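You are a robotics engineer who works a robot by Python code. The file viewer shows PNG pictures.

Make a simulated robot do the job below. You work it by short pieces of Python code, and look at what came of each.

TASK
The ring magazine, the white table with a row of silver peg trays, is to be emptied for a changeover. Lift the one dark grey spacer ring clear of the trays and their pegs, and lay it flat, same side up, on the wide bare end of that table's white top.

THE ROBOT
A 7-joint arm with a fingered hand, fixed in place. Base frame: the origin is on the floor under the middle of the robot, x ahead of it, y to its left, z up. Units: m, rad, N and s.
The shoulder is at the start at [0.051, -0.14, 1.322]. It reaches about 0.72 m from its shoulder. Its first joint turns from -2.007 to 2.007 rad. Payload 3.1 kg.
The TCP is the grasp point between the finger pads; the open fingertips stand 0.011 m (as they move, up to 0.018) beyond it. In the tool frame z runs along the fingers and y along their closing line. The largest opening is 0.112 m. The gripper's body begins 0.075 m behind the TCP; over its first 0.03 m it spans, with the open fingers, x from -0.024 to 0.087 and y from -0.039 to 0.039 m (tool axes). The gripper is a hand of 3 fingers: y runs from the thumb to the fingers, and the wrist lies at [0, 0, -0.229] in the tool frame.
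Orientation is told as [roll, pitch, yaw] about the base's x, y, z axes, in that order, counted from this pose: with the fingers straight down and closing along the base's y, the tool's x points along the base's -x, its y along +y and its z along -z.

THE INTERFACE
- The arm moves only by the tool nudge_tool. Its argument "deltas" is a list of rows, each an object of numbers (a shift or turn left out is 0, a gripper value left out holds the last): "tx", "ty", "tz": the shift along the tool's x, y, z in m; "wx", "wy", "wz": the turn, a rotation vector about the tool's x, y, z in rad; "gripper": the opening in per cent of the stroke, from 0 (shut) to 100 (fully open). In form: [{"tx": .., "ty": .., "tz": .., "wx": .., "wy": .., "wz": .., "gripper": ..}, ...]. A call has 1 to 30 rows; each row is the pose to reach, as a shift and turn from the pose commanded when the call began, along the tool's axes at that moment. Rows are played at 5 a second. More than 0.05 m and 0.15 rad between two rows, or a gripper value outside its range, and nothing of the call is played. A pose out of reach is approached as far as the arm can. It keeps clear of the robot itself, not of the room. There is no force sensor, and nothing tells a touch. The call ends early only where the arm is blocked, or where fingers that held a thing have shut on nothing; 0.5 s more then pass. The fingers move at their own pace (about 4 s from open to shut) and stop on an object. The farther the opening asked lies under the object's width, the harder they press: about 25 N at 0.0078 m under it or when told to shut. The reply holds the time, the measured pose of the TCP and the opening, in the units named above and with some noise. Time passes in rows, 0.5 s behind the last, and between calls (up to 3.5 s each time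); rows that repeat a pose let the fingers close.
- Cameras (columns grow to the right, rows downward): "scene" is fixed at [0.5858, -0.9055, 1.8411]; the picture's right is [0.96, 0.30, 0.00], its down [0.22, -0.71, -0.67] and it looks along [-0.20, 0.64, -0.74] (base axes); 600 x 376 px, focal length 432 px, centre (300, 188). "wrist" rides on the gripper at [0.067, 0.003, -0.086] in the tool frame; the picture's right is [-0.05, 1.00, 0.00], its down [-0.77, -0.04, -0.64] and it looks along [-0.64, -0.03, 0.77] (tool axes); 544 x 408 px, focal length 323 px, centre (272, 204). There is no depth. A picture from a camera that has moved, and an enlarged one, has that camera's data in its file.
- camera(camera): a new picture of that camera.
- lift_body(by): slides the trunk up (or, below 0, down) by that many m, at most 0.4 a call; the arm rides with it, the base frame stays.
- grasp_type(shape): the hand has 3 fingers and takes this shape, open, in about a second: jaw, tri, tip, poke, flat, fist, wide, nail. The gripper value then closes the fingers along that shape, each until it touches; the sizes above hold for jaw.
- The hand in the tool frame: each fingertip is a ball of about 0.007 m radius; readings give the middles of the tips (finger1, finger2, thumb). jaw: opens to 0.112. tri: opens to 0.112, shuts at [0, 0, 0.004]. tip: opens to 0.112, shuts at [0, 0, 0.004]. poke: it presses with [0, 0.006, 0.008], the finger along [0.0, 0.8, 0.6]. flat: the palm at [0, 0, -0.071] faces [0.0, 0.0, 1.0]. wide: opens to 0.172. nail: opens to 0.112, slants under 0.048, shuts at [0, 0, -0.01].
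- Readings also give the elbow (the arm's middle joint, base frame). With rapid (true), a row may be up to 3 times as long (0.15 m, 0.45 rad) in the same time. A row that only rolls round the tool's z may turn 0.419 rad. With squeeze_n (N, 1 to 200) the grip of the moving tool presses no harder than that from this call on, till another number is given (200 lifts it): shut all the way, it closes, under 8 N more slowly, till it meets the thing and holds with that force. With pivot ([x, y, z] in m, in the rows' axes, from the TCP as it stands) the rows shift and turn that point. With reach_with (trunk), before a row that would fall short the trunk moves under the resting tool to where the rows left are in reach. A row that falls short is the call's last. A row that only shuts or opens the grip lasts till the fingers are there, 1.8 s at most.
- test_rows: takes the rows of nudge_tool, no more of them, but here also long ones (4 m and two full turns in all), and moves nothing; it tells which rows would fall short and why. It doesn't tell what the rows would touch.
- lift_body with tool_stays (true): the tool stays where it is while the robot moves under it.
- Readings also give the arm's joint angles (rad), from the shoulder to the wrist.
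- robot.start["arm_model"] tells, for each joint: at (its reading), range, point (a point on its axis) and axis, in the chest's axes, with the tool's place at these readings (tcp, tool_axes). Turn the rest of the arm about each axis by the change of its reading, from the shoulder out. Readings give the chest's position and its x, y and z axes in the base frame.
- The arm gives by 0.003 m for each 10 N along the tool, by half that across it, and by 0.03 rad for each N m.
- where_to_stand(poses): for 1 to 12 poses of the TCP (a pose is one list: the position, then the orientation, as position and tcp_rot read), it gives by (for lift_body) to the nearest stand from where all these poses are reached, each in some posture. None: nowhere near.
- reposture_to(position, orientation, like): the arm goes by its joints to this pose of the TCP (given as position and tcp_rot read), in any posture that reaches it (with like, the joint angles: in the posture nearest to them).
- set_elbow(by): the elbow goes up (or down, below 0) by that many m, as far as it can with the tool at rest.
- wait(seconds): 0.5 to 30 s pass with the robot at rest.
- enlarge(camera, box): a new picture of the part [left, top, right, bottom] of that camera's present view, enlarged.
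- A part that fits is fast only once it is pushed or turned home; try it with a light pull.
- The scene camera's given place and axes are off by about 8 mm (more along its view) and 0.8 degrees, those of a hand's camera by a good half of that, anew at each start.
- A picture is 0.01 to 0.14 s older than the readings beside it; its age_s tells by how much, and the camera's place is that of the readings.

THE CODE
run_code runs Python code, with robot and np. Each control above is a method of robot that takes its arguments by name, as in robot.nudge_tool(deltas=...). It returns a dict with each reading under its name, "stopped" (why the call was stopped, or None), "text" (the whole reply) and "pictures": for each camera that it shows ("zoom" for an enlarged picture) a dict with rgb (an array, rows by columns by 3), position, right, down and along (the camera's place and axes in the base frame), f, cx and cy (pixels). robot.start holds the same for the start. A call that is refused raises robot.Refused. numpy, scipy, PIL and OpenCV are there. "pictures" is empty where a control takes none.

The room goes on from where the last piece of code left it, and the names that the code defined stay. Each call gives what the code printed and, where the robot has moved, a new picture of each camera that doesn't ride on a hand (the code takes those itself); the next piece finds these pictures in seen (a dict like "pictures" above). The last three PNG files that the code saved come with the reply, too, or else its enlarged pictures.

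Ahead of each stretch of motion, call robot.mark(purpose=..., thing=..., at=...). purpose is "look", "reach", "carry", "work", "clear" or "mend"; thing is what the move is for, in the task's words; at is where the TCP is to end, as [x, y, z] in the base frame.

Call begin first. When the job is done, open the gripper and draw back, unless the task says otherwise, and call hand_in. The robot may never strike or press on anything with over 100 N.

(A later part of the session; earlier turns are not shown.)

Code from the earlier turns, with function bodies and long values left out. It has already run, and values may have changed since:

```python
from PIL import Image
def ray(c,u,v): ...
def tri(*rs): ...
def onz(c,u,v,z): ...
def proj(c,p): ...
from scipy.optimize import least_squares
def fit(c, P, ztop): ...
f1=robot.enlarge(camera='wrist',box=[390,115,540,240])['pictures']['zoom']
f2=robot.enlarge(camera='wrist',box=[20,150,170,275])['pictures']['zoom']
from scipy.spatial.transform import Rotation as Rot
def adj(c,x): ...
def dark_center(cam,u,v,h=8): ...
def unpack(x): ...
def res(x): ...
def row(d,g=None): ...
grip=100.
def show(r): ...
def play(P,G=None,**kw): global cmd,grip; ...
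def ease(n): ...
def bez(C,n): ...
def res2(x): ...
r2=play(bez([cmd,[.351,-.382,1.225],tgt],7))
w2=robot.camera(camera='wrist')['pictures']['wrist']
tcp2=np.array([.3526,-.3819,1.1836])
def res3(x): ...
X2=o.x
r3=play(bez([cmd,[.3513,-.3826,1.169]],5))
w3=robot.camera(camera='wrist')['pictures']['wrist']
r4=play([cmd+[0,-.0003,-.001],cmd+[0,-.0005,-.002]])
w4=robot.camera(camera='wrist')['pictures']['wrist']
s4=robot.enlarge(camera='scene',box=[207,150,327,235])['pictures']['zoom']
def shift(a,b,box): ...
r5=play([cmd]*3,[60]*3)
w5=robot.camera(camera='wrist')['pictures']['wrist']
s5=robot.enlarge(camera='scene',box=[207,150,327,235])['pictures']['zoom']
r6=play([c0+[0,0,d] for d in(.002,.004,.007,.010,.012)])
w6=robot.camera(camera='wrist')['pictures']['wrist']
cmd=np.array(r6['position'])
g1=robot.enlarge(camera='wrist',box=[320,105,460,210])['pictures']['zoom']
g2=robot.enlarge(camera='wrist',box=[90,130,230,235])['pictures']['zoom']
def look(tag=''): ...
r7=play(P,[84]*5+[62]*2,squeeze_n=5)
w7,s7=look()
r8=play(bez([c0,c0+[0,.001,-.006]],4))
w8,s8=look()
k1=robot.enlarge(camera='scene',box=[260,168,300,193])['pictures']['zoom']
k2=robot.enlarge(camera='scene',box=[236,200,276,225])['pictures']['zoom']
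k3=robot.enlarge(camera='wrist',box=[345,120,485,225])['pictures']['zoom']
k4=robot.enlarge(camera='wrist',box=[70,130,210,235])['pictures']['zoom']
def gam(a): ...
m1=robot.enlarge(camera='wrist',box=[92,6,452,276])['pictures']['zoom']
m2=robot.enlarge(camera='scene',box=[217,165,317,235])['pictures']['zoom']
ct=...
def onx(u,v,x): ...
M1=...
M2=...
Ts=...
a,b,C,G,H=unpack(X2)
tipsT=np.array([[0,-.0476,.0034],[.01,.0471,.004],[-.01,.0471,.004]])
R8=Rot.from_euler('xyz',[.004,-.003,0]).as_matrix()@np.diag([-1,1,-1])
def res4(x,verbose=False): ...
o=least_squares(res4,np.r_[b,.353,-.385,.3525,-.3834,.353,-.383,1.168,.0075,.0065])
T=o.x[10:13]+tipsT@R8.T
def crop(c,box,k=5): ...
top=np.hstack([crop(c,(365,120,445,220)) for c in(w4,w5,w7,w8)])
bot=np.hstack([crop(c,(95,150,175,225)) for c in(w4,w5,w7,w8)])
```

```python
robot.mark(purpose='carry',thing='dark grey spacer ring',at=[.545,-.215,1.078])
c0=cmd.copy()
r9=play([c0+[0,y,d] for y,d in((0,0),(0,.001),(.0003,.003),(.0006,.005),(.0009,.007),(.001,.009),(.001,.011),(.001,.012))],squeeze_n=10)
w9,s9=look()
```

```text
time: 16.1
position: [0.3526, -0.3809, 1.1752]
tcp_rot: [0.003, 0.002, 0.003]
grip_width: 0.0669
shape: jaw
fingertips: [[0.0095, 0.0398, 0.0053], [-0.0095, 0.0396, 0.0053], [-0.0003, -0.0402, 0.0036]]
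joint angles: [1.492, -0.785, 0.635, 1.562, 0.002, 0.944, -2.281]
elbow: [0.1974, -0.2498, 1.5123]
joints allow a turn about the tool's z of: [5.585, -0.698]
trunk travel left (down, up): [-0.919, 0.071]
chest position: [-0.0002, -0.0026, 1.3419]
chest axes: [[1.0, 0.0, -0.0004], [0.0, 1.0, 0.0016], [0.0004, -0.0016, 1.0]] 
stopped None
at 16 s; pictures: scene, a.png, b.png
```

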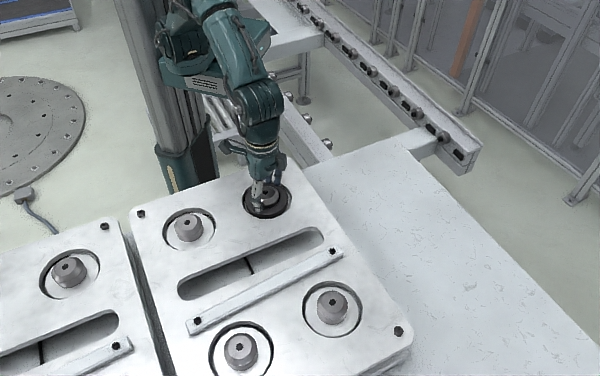

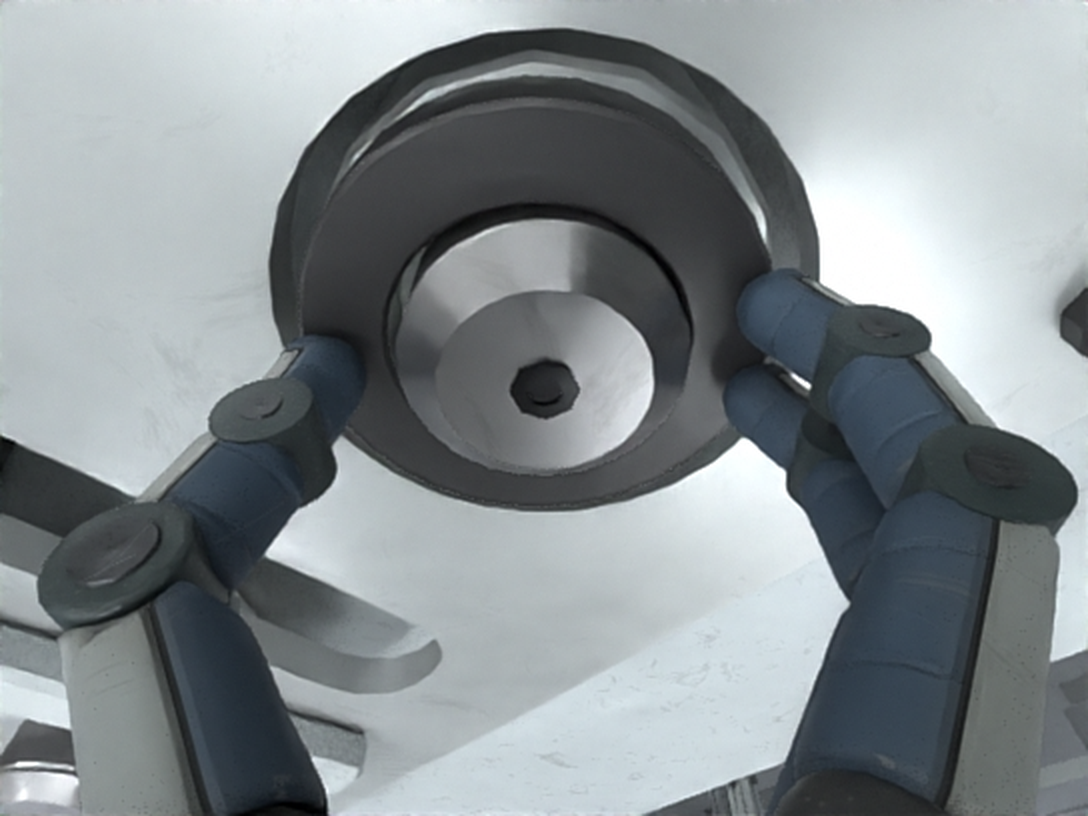

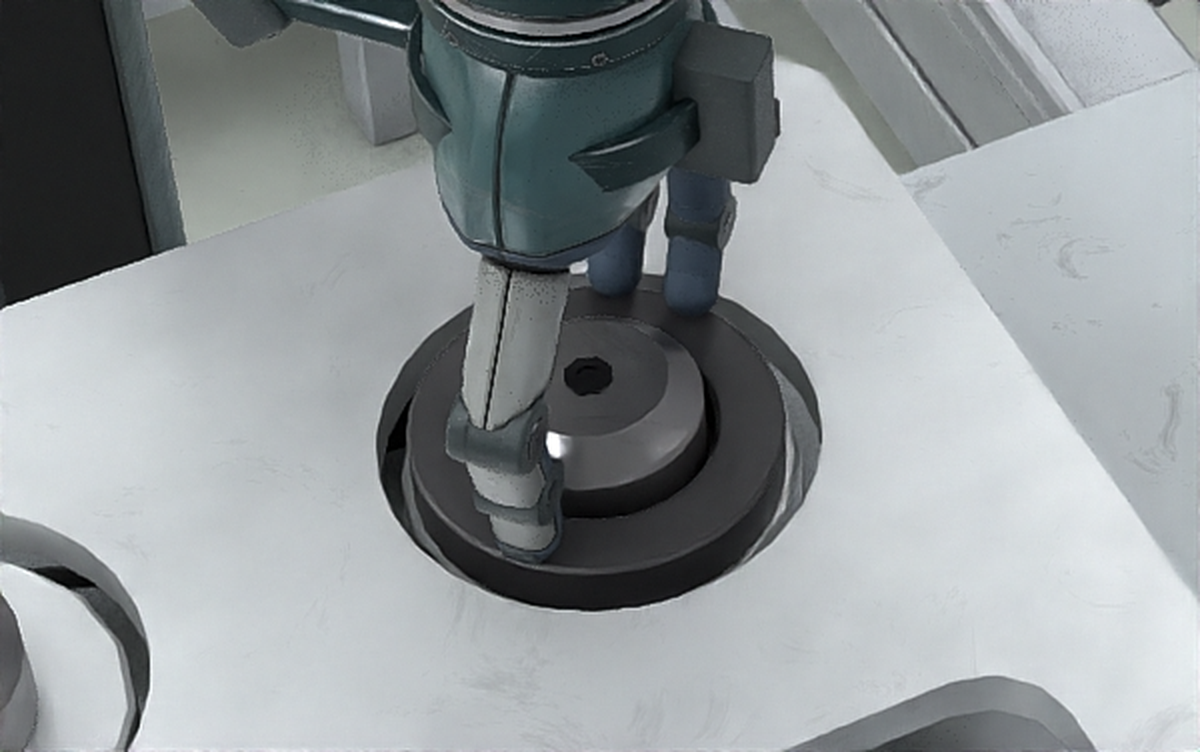

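```python
robot.mark(purpose='mend',thing='dark grey spacer ring',at=[.3526,-.382,1.172])
c0=cmd.copy()
r10=play(bez([c0,c0+[0,-.001,-.004]],3))
w10,s10=look()
print(shift(s9,s10,(220,30,380,120)),shift(s9,s10,(235,245,285,282)),shift(s9,s10,(330,110,365,158)),shift(w9,w10,(245,170,305,220)))
```

```text
time: 16.9
position: [0.3532, -0.3812, 1.1734]
tcp_rot: [0.005, 0.0, 0.003]
grip_width: 0.0693
shape: jaw
fingertips: [[0.0089, 0.0421, 0.0043], [-0.0101, 0.0414, 0.0046], [-0.0005, -0.0416, 0.003]]
joint angles: [1.492, -0.782, 0.644, 1.559, 0.003, 0.941, -2.285]
elbow: [0.199, -0.2478, 1.5089]
joints allow a turn about the tool's z of: [5.585, -0.698]
trunk travel left (down, up): [-0.919, 0.071]
chest position: [0.0011, -0.0004, 1.3418]
chest axes: [[1.0, 0.0001, 0.0001], [-0.0001, 1.0, 0.0007], [-0.0001, -0.0007, 1.0]] 
stopped None
[1.1432 0.9442] [-0.5206  1.6732] [ 1.5377 -0.0418] [-2.3758  2.5478]
at 17 s; pictures: scene, a.png, b.png
```

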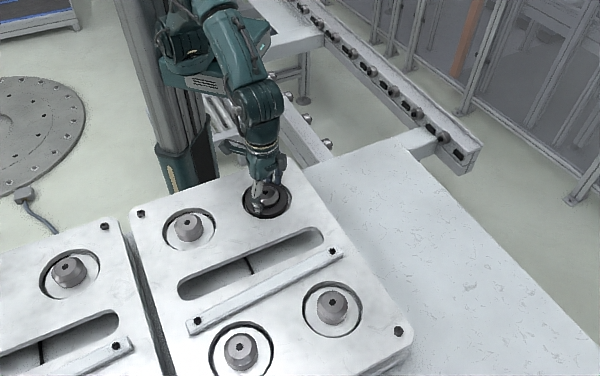

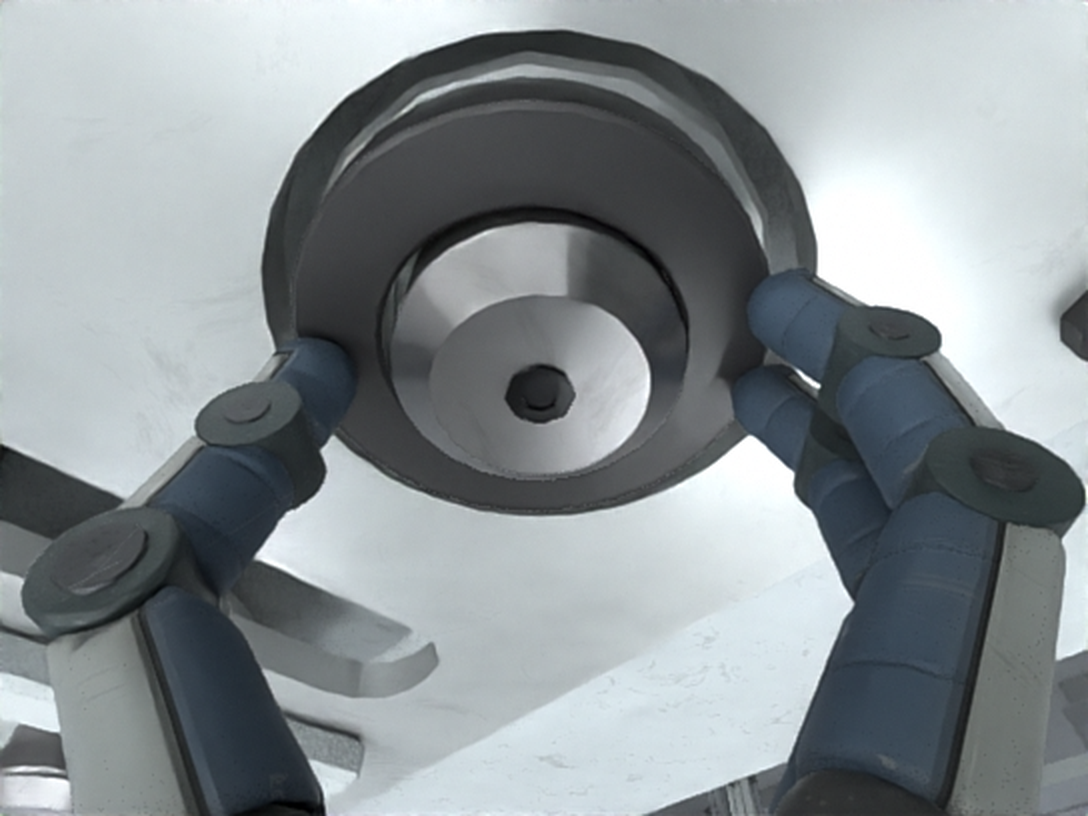

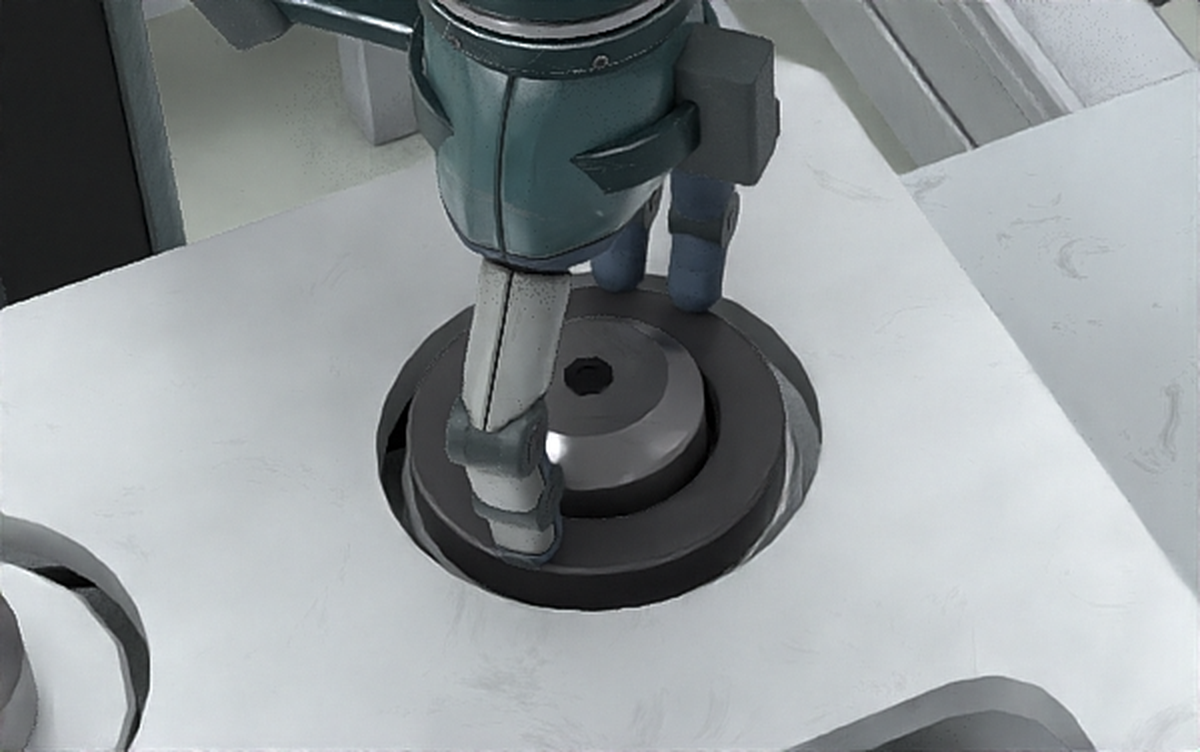

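```python
from scipy.ndimage import map_coordinates,gaussian_filter
a,b,C,G,H=unpack(X2)
cam2=adj(w2,b+X2[41:47]);R2=Rot.from_euler('xyz',r2['tcp_rot']).as_matrix()
def camat(tcp,rot,pic):
    R=Rot.from_euler('xyz',rot).as_matrix()@R2.T;d=dict(pic)
    d['position']=np.array(tcp)+R@(cam2['position']-tcp2)
    for k in('right','down','along'):d[k]=R@cam2[k]
    return d
ang=np.radians(np.arange(0,360,3))
def edges(c,cen,z,r0,half,sign=1):
    g=gaussian_filter(c['rgb'].astype(float).mean(2),.6);rs=r0+np.linspace(-half,half,81);out=[]
    for t in ang:
        P=np.c_[cen[0]+rs*np.cos(t),cen[1]+rs*np.sin(t),np.full(81,z)];uv=proj(c,P)
        v=map_coordinates(g,[uv[:,1]-.5,uv[:,0]-.5],order=3);dv=sign*np.gradient(v);i=dv.argmax();out.append((*uv[i],rs[i]))
    return np.array(out)
ref=edges(cam2,C[0],G['pocket'][0],.0516,.002)[:,2]
ok=np.abs(np.abs(np.degrees((ang+np.pi)%(2*np.pi)-np.pi))-85)>35
print(ref.round(4))
def pose(pic,r_):
    t=np.array(r_['position'],float)
    for it in range(3):
        E=edges(camat(t,r_['tcp_rot'],pic),C[0],G['pocket'][0],.0516,.003)
        def f(t):
            c=camat(t,r_['tcp_rot'],pic);return [(np.hypot(*(onz(c,u,v,G['pocket'][0])[:2]-C[0]))-rr)/.0002 for (u,v,_),rr in zip(E[ok],ref[ok])]
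        o=least_squares(f,t,loss='cauchy',x_scale=.001);t=o.x
    return t,np.median(np.abs(o.fun))
for n,(p_,r_) in dict(w3=(w3,r3),w4=(w4,r4),w5=(w5,r5),w6=(w6,r6),w7=(w7,r7),w8=(w8,r8),w9=(w9,r9),w10=(w10,r10)).items():
    t,e=pose(p_,r_);print(n,t,r_['position'],round(e,2))
```

```text
[0.0516 0.0518 0.0517 0.0514 0.0516 0.0514 0.0516 0.0516 0.0515 0.0514
 0.0514 0.0516 0.0514 0.0516 0.0515 0.0516 0.0513 0.0513 0.0513 0.0514
 0.0514 0.0512 0.0512 0.0514 0.0513 0.0512 0.0512 0.0514 0.0514 0.0513
 0.0513 0.0514 0.0516 0.0512 0.0512 0.0512 0.0513 0.0512 0.051  0.051
 0.0511 0.0512 0.051  0.0509 0.051  0.0512 0.0508 0.0508 0.0508 0.0509
 0.0508 0.0506 0.0507 0.0509 0.0508 0.0508 0.0506 0.0508 0.0509 0.0508
 0.0507 0.0507 0.051  0.0509 0.0508 0.0509 0.051  0.0511 0.051  0.051
 0.0511 0.0512 0.0512 0.0512 0.0512 0.0515 0.0514 0.0514 0.0514 0.0516
 0.0516 0.0516 0.0515 0.0517 0.0518 0.0518 0.0517 0.0518 0.052  0.0518
 0.0518 0.0518 0.052  0.052  0.0518 0.0518 0.0519 0.0519 0.0519 0.0518
 0.0518 0.052  0.0519 0.0518 0.0517 0.0519 0.0518 0.0517 0.0517 0.0518
 0.0518 0.0515 0.0516 0.0516 0.0519 0.0516 0.0516 0.0516 0.0516 0.0516]
w3 [ 0.3521 -0.3824  1.1683] [0.3528, -0.3811, 1.1689] 0.24
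w4 [ 0.3521 -0.3826  1.1679] [0.3527, -0.3814, 1.1684] 0.28
w5 [ 0.352  -0.3813  1.1694] [0.3514, -0.3803, 1.1691] 0.36
w6 [ 0.3524 -0.3832  1.1777] [0.3525, -0.3821, 1.1778] 0.29
w7 [ 0.3528 -0.3839  1.1696] [0.3519, -0.3841, 1.1698] 0.32
w8 [ 0.3526 -0.3837  1.1685] [0.3532, -0.3827, 1.1683] 0.28
w9 [ 0.3527 -0.3828  1.1748] [0.3526, -0.3809, 1.1752] 0.32
w10 [ 0.3527 -0.382   1.1733] [0.3532, -0.3812, 1.1734] 0.23
at 17 s; pictures: none, as the robot has not moved
```

```python
robot.mark(purpose='mend',thing='dark grey spacer ring',at=[.353,-.391,1.169])
c0=cmd.copy();up=np.array([.353,c0[1],1.176]);g=np.array([.353,-.390,1.169])
P=[up,up]+bez([up,[.353,-.390,1.176],g],4)+[g]*3
r11=play(P,[70]+[96]*6+[62]*2,squeeze_n=5)
w11,s11=look();print(pose(w11,r11))
```

```text
time: 20.7
position: [0.3528, -0.3878, 1.1693]
tcp_rot: [0.001, 0.002, 0.003]
grip_width: 0.0854
shape: jaw
fingertips: [[0.0106, 0.0496, 0.0052], [-0.0101, 0.0492, 0.0042], [0.0004, -0.0469, 0.0038]]
joint angles: [1.485, -0.763, 0.667, 1.536, 0.0, 0.941, -2.297]
elbow: [0.202, -0.2545, 1.5069]
joints allow a turn about the tool's z of: [5.585, -0.698]
trunk travel left (down, up): [-0.919, 0.071]
chest position: [0.0016, -0.0001, 1.3416]
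chest axes: [[1.0, 0.0001, -0.0003], [-0.0001, 1.0, 0.0005], [0.0003, -0.0005, 1.0]] 
stopped None
(array([ 0.3531, -0.3889,  1.1693]), np.float64(0.33684551151918346))
at 21 s; pictures: scene, a.png, b.png
```

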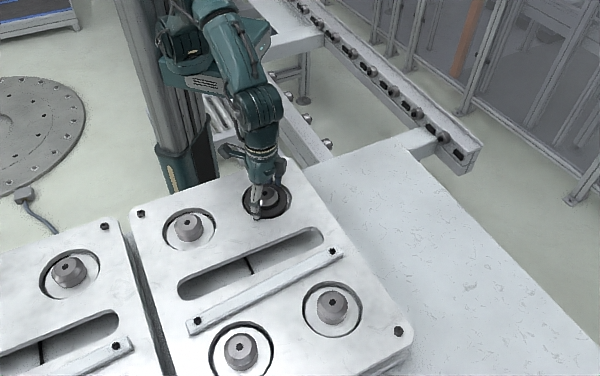

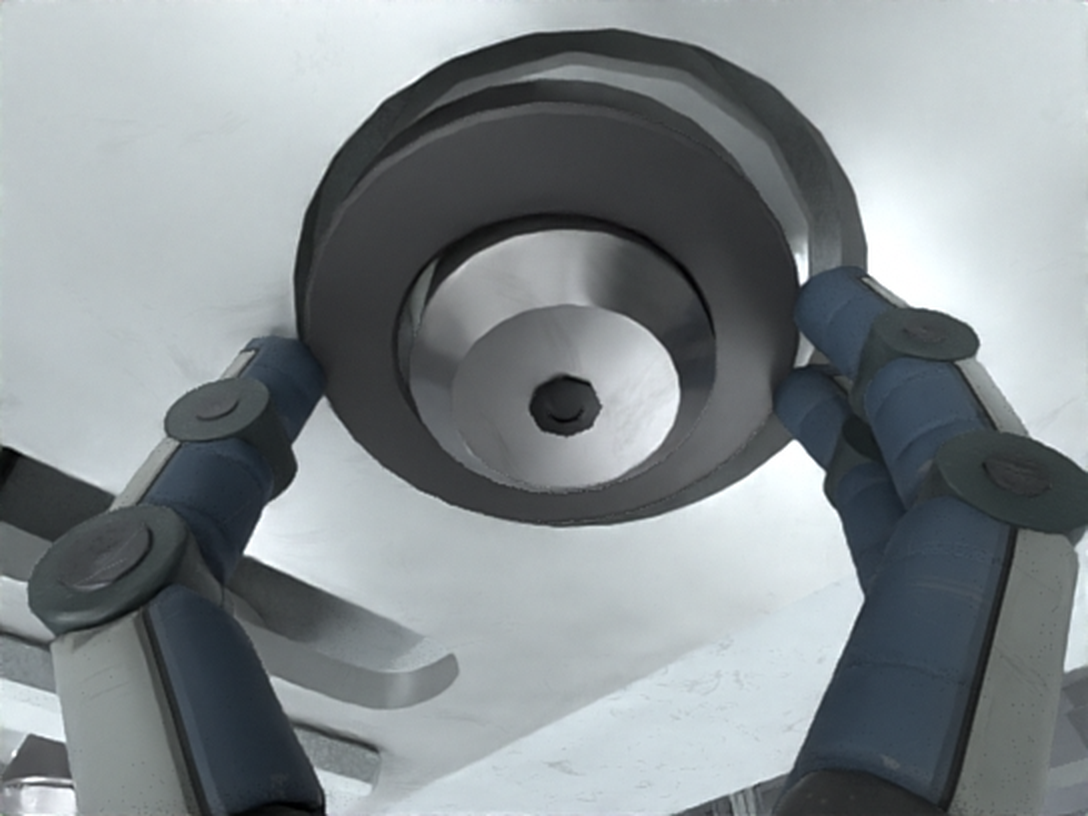

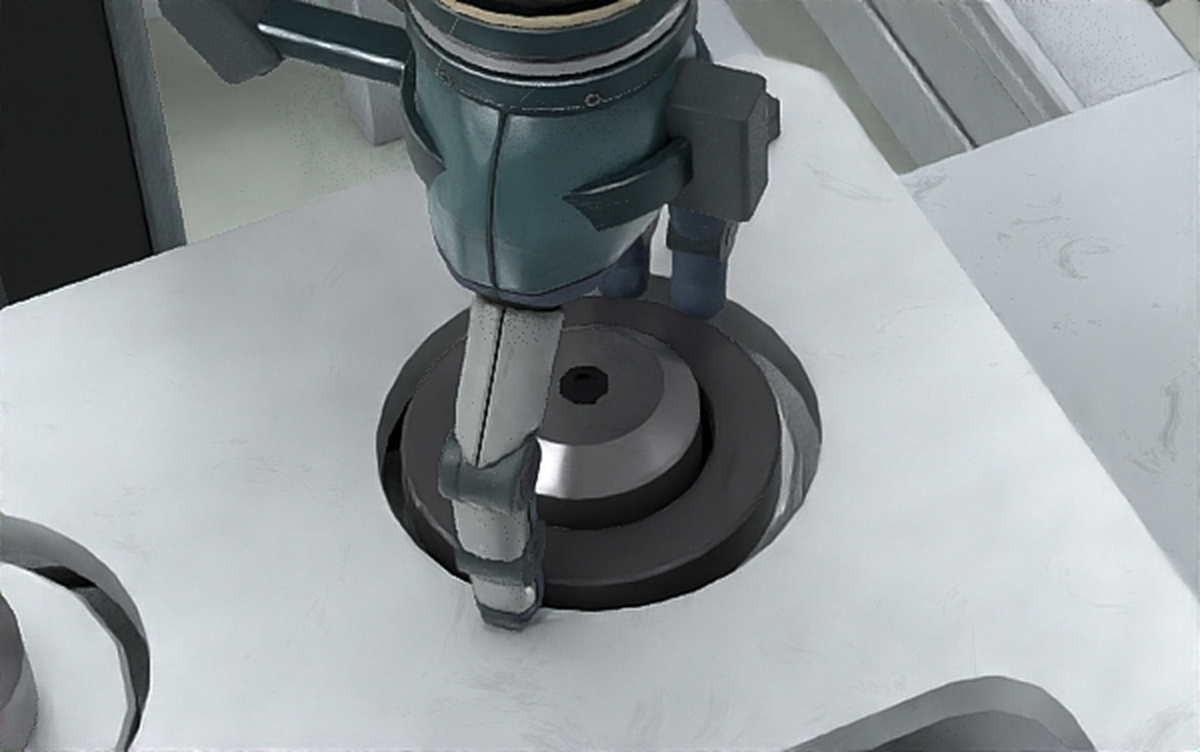

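```python
roll=0.
D=np.diag([-1.,1,-1])
def RR(a_):return Rot.from_euler('x',a_).as_matrix()@D
def play2(L,**kw):
    # rows: x,y,z,roll,grip
    global cmd,roll,grip
    R0=RR(roll);rows=[]
    for x,y,z_,a_,g_ in L:
        t=R0.T@(np.array([x,y,z_])-cmd);v=Rot.from_matrix(R0.T@RR(a_)).as_rotvec()
        rows.append(dict(zip(('tx','ty','tz','wx','wy','wz','gripper'),map(float,(*t,*v,g_)))))
    r=robot.nudge_tool(deltas=rows,**kw)
    cmd=np.array(L[-1][:3],float);roll=L[-1][3];grip=L[-1][4]
    if r['stopped']:cmd=np.array(r['position']);roll=r['tcp_rot'][0]
    show(r);return r
def report(r_,w_):
    t,e=pose(w_,r_);R=Rot.from_euler('xyz',r_['tcp_rot']).as_matrix()@D
    print('tcp by picture',t,round(e,2));print('tips',t+np.array(r_['fingertips'])@R.T)
robot.mark(purpose='mend',thing='dark grey spacer ring',at=[.353,-.390,1.165])
x=.353
L=[(x,-.3925,1.169,0,62),(x,-.3927,1.169,0,62),(x,-.3900,1.169,0,78),(x,-.3895,1.1687,-.006,78),(x,-.3893,1.1675,-.028,78),(x,-.3892,1.166,-.055,78),(x,-.3891,1.1645,-.072,78)]
r12=play2(L)
w12,s12=look();report(r12,w12)
```

```text
time: 22.6
position: [0.3524, -0.3885, 1.1697]
tcp_rot: [-0.044, -0.001, 0.0]
grip_width: 0.0863
shape: jaw
fingertips: [[0.0102, 0.0515, 0.0033], [-0.01, 0.0509, 0.0043], [0.0002, -0.0482, 0.0045]]
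joint angles: [1.489, -0.787, 0.639, 1.583, -0.044, 0.888, -2.243]
elbow: [0.1984, -0.2457, 1.5083]
joints allow a turn about the tool's z of: [5.411, -0.698]
trunk travel left (down, up): [-0.919, 0.071]
chest position: [0.0006, -0.0003, 1.3418]
chest axes: [[1.0, 0.0, 0.0005], [0.0, 1.0, 0.0006], [-0.0005, -0.0006, 1.0]] 
stopped None
tcp by picture [ 0.3526 -0.3894  1.1706] 0.27
tips [[ 0.3424 -0.3381  1.165 ]
 [ 0.3626 -0.3387  1.1641]
 [ 0.3524 -0.4377  1.1682]]
at 23 s; pictures: scene, a.png, b.png
```

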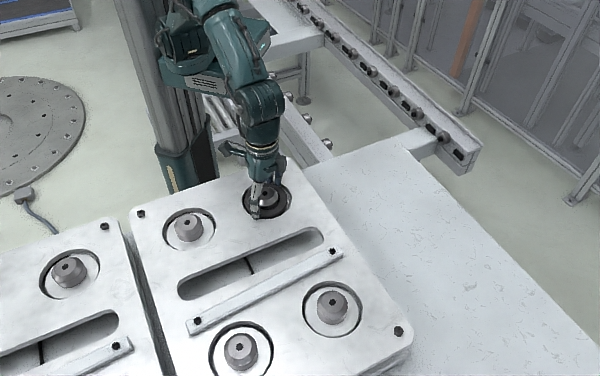

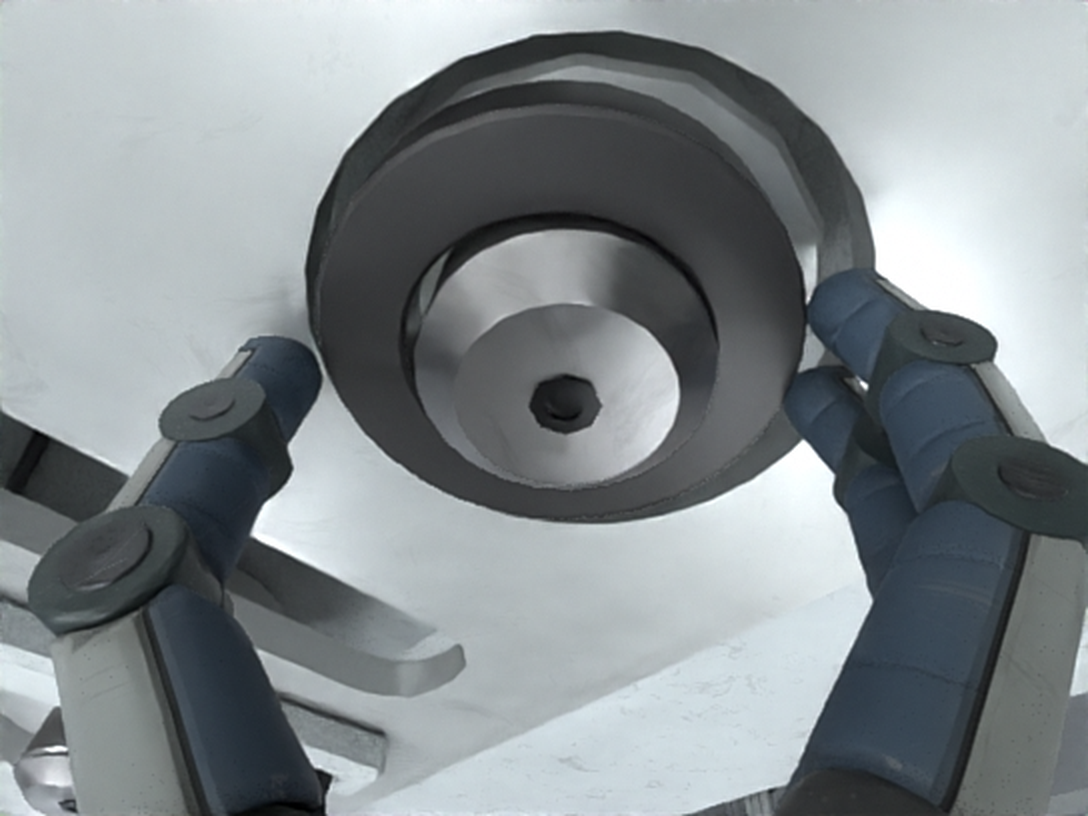

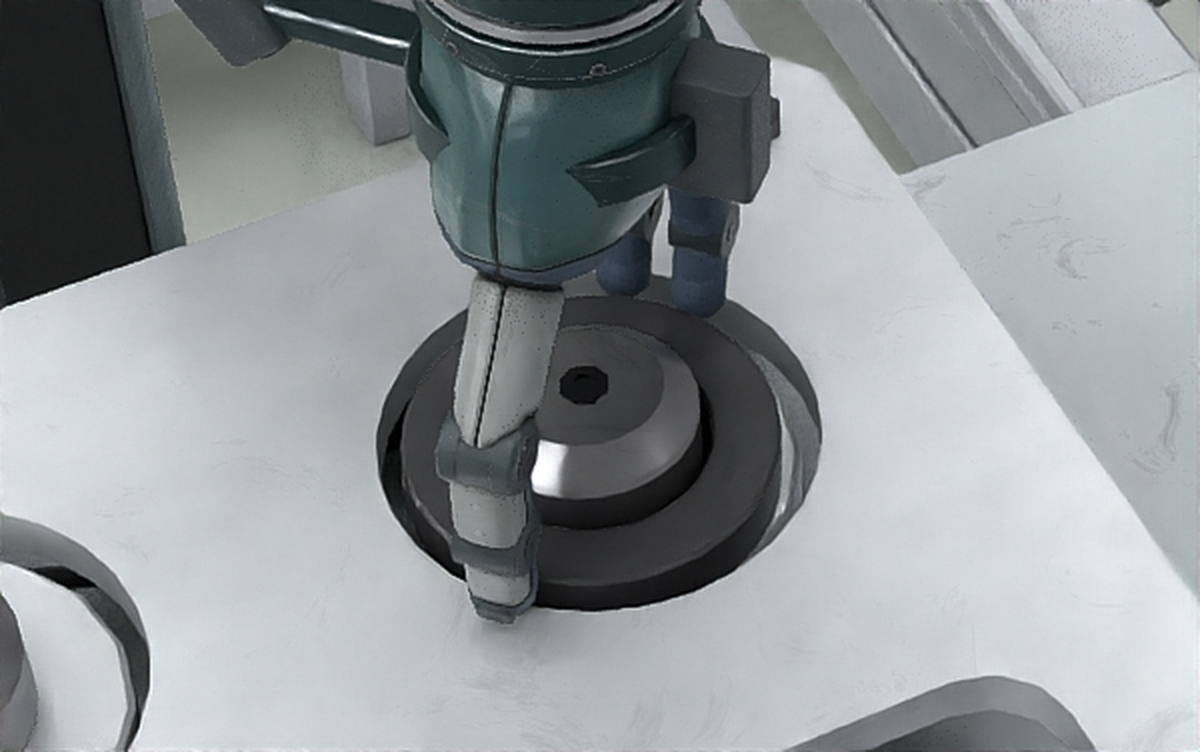

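```python
def tl(c):
    d=dict(ct);d.update(f=c['f'],cx=c['cx'],cy=c['cy']);return d
def slant(c,p,q,x):
    P=[]
    for u,v in(p,q):
        o_,d=ray(tl(c),u,v);P.append((o_+d*(x-o_[0])/d[0])[1:])
    v=P[0]-P[1];return np.degrees(np.arctan2(-np.sign(P[0][0])*v[0],v[1])),P[0]
print('w8 finger distal',slant(k3,(306,79),(385,134),.016),'middle',slant(k3,(514,246),(544,287),.017))
print('w8 thumb distal',slant(k4,(206,192),(162.5,238.5),.007),'middle',slant(k4,(52,367),(17,408),.008))
print('w6 finger',slant(g1,((1207-816)/1.5,205/1.5),((1343-816)/1.5,277/1.5),.016),'thumb',slant(g2,(370/1.5,272/1.5),(312/1.5,338/1.5),.007))
print('open finger',slant(f1,(850-544,84),(875-544,126),.016),'thumb',slant(f2,(230,101),(214,137),.007))
k1b=robot.enlarge(camera='scene',box=[260,170,300,195])['pictures']['zoom']
k2b=robot.enlarge(camera='scene',box=[236,202,276,227])['pictures']['zoom']
k3b=robot.enlarge(camera='wrist',box=[360,115,500,220])['pictures']['zoom']
k4b=robot.enlarge(camera='wrist',box=[70,130,210,235])['pictures']['zoom']
Image.fromarray(gam(np.vstack([k1b['rgb'],k2b['rgb']]))).resize((1200,1504),Image.LANCZOS).save('a.png')
Image.fromarray(gam(k3b['rgb'])).resize((1088,816),Image.LANCZOS).save('b.png')
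Image.fromarray(gam(k4b['rgb'])).resize((1088,816),Image.LANCZOS).save('c.png')
```

```text
w8 finger distal (np.float64(17.1379910444794), array([0.0471, 0.0041])) middle (np.float64(-3.40751012348241), array([ 0.0514, -0.0204]))
w8 thumb distal (np.float64(11.000631435870439), array([-0.0506,  0.0023])) middle (np.float64(8.039126924106428), array([-0.0532, -0.0207]))
w6 finger (np.float64(30.304310490323232), array([0.0361, 0.0052])) thumb (np.float64(12.918057692226178), array([-0.0406,  0.0032]))
open finger (np.float64(-10.219926187831959), array([0.061 , 0.0027])) thumb (np.float64(-11.414003163417727), array([-0.0646,  0.0023]))
at 23 s; pictures: a.png, b.png, c.png
```

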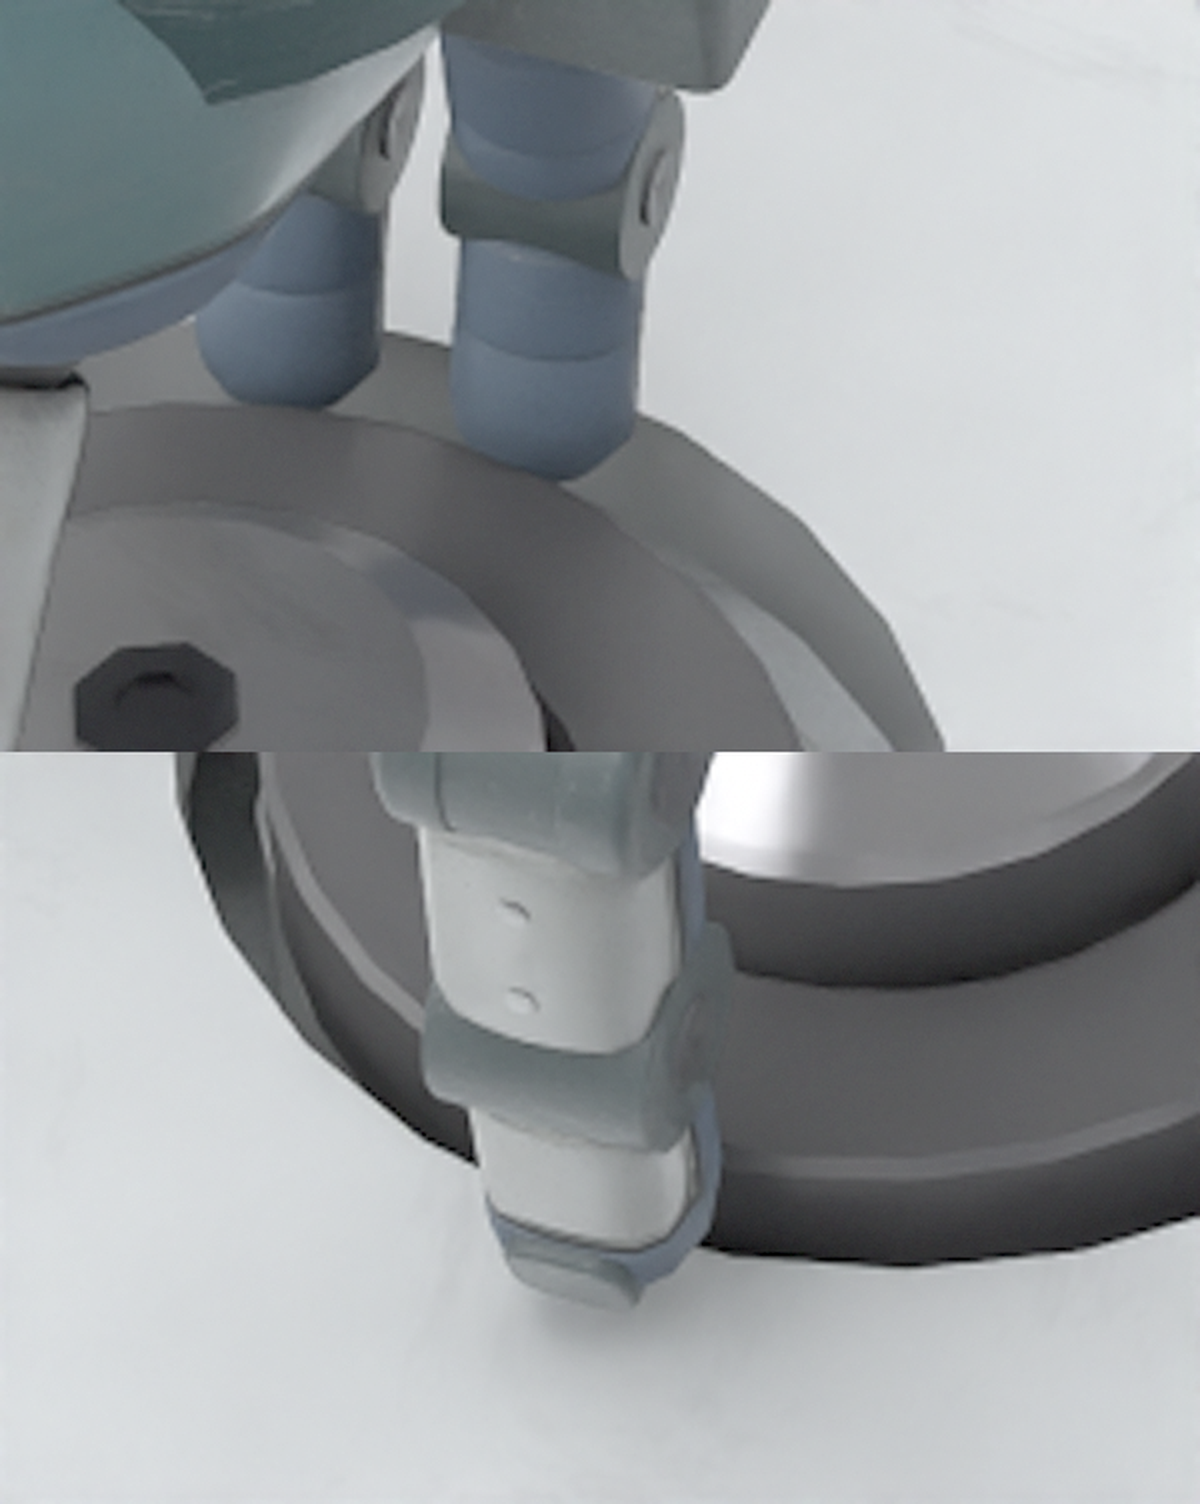

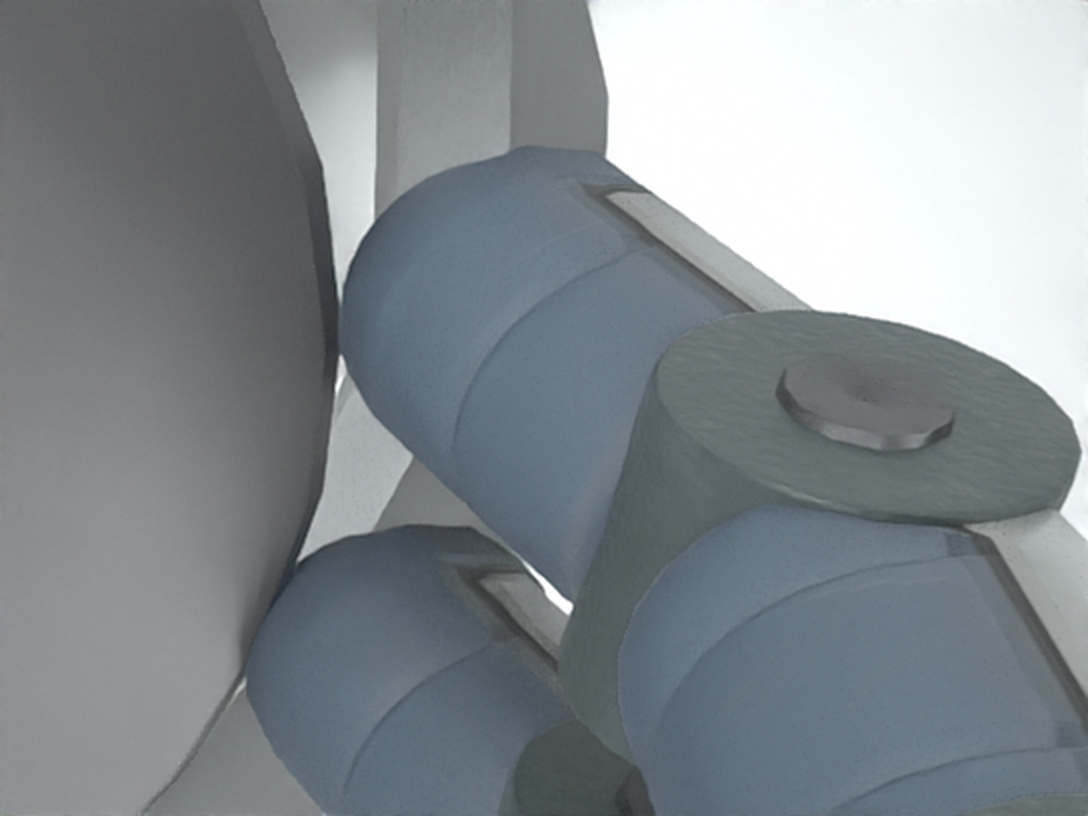

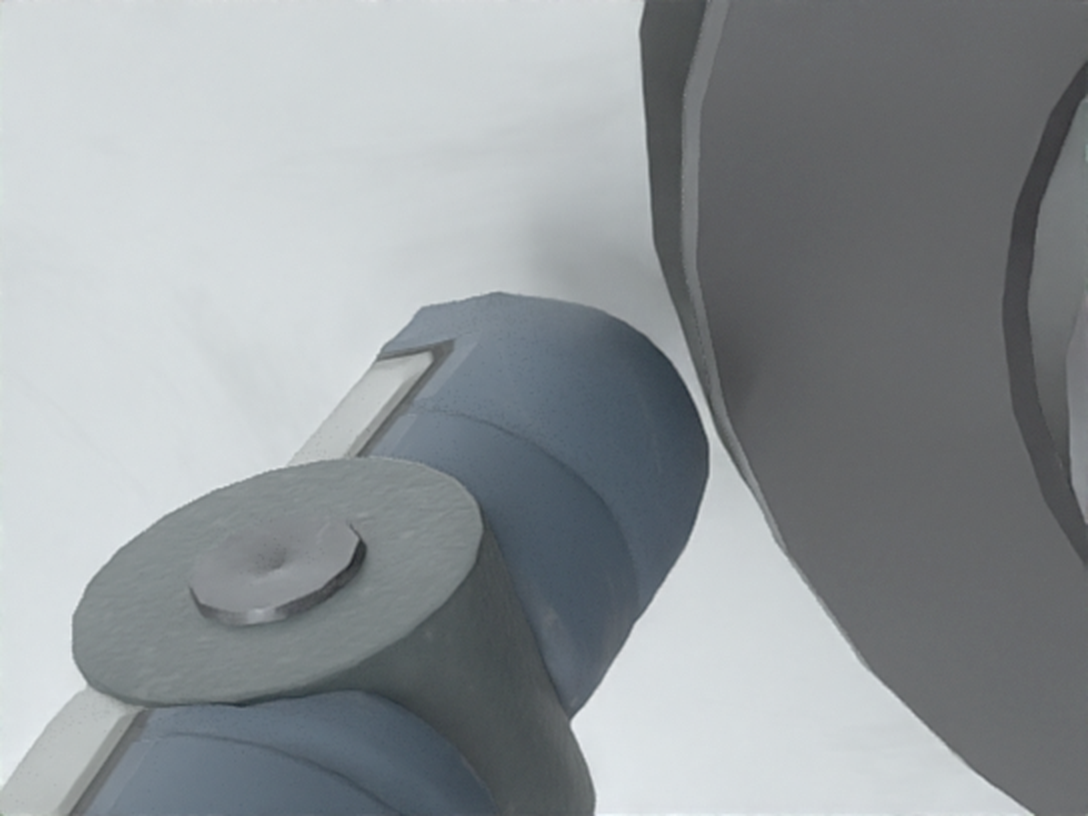

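```python
robot.mark(purpose='mend',thing='dark grey spacer ring',at=[.353,-.403,1.167])
L=[(x,-.3895,1.169,-.04,100),(x,-.391,1.1705,-.018,100),(x,-.3935,1.1705,-.015,100),(x,-.396,1.170,-.015,100),(x,-.398,1.1685,-.015,100),(x,-.3985,1.167,-.015,100),(x,-.3995,1.1665,-.015,100),(x,-.402,1.1665,-.015,100),(x,-.4045,1.1665,-.015,100)]
r13=play2(L,squeeze_n=12)
w13,s13=look();report(r13,w13)
```

```text
time: 24.9
position: [0.3521, -0.4026, 1.1673]
tcp_rot: [-0.015, -0.002, 0.006]
grip_width: 0.1115
shape: jaw
fingertips: [[0.0098, 0.0656, 0.004], [-0.0111, 0.065, 0.0026], [-0.0002, -0.0627, 0.0027]]
joint angles: [1.478, -0.726, 0.693, 1.497, -0.01, 0.937, -2.321]
elbow: [0.2027, -0.2603, 1.5028]
joints allow a turn about the tool's z of: [5.585, -0.698]
trunk travel left (down, up): [-0.919, 0.071]
chest position: [0.0007, -0.0012, 1.342]
chest axes: [[1.0, 0.0002, -0.0004], [-0.0002, 1.0, 0.0006], [0.0004, -0.0006, 1.0]] 
stopped None
tcp by picture [ 0.3525 -0.4041  1.1671] 0.26
tips [[ 0.3423 -0.3386  1.1621]
 [ 0.3632 -0.339   1.1635]
 [ 0.3531 -0.4668  1.1653]]
at 25 s; pictures: scene, a.png, b.png
```

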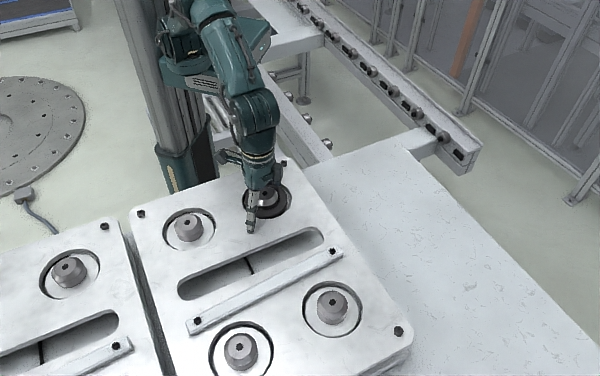

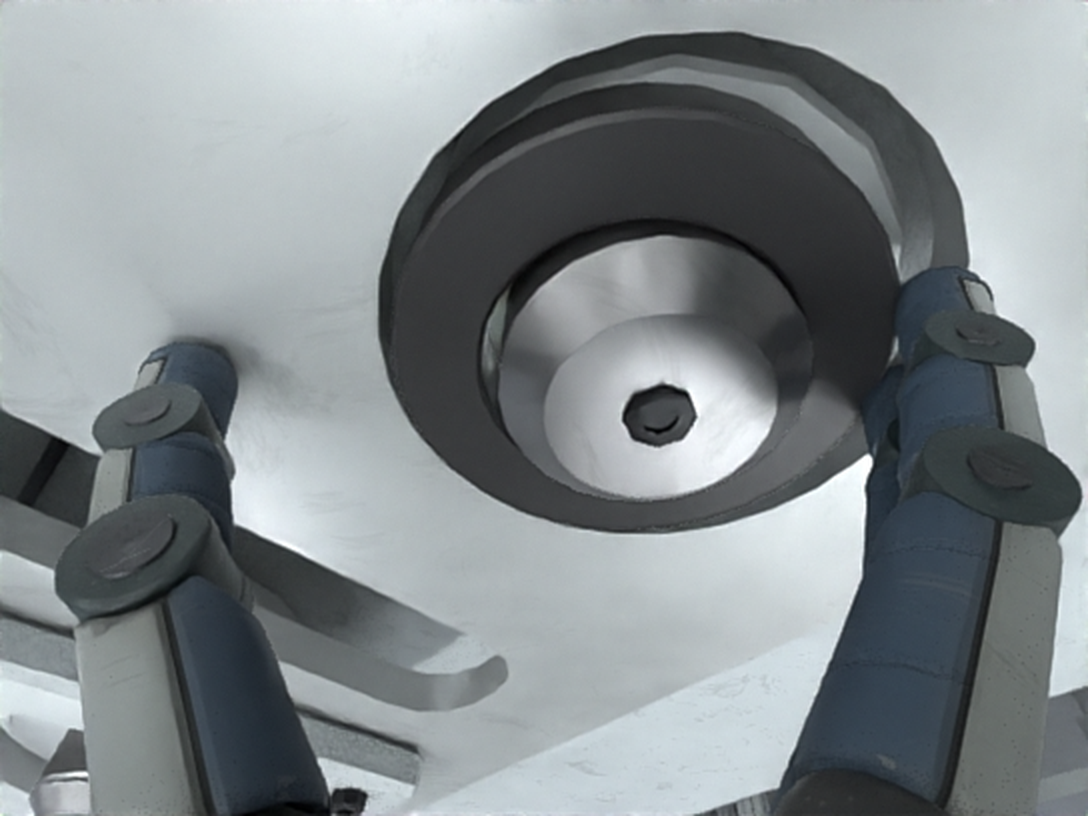

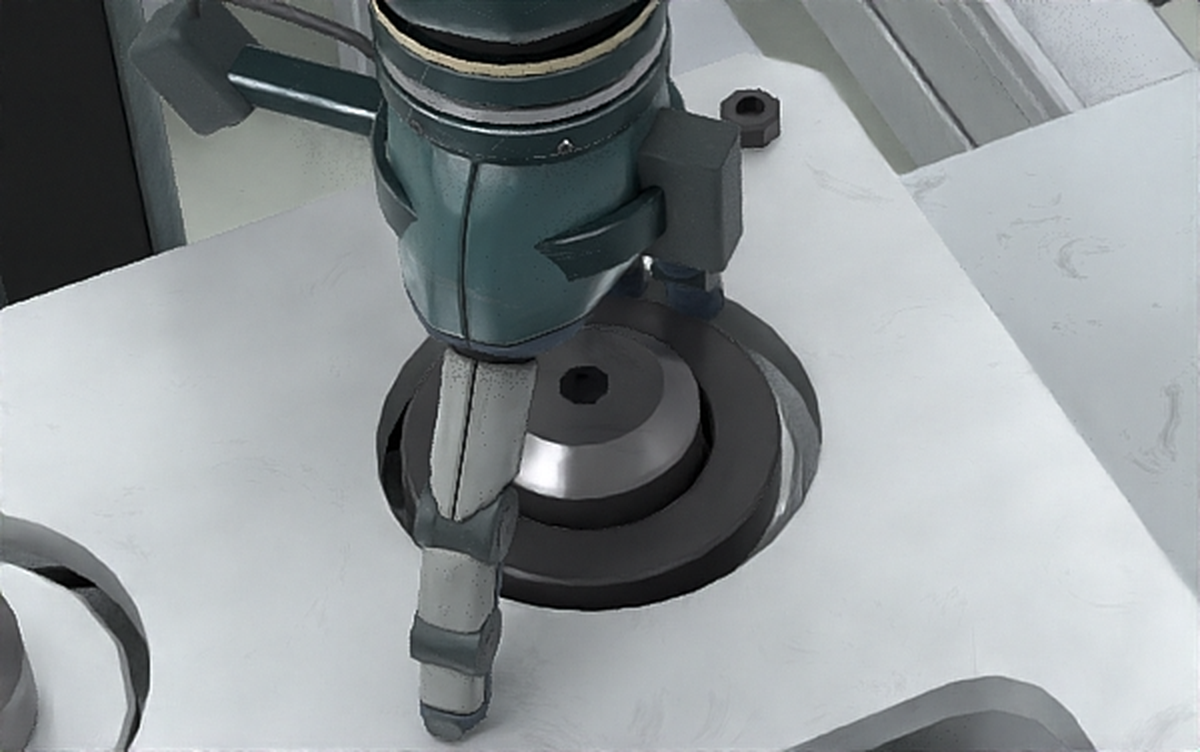

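```python
robot.mark(purpose='work',thing='dark grey spacer ring',at=[.353,-.397,1.170])
L=[(x,-.406,1.1665,-.015,100),(x,-.4042,1.1672,-.012,97),(x,-.4022,1.168,-.007,94),(x,-.4003,1.1687,-.001,91),(x,-.3985,1.1692,.005,88),(x,-.3968,1.1695,.01,85)]
r14=play2(L)
w14,s14=look();report(r14,w14)
```

```text
time: 26.6
position: [0.352, -0.3959, 1.1722]
tcp_rot: [-0.001, 0.002, 0.003]
grip_width: 0.1056
shape: jaw
fingertips: [[0.01, 0.0561, 0.0067], [-0.01, 0.0566, 0.0064], [-0.0003, -0.0496, 0.0071]]
joint angles: [1.473, -0.73, 0.677, 1.506, 0.0, 0.956, -2.318]
elbow: [0.2001, -0.2561, 1.5021]
joints allow a turn about the tool's z of: [5.585, -0.698]
trunk travel left (down, up): [-0.919, 0.071]
chest position: [0.0004, -0.0006, 1.3413]
chest axes: [[1.0, 0.0, -0.0001], [0.0, 1.0, -0.0002], [0.0001, 0.0002, 1.0]] 
stopped None
tcp by picture [ 0.3527 -0.396   1.1714] 0.33
tips [[ 0.3425 -0.3399  1.1647]
 [ 0.3625 -0.3394  1.1649]
 [ 0.3532 -0.4456  1.1643]]
at 27 s; pictures: scene, a.png, b.png
```

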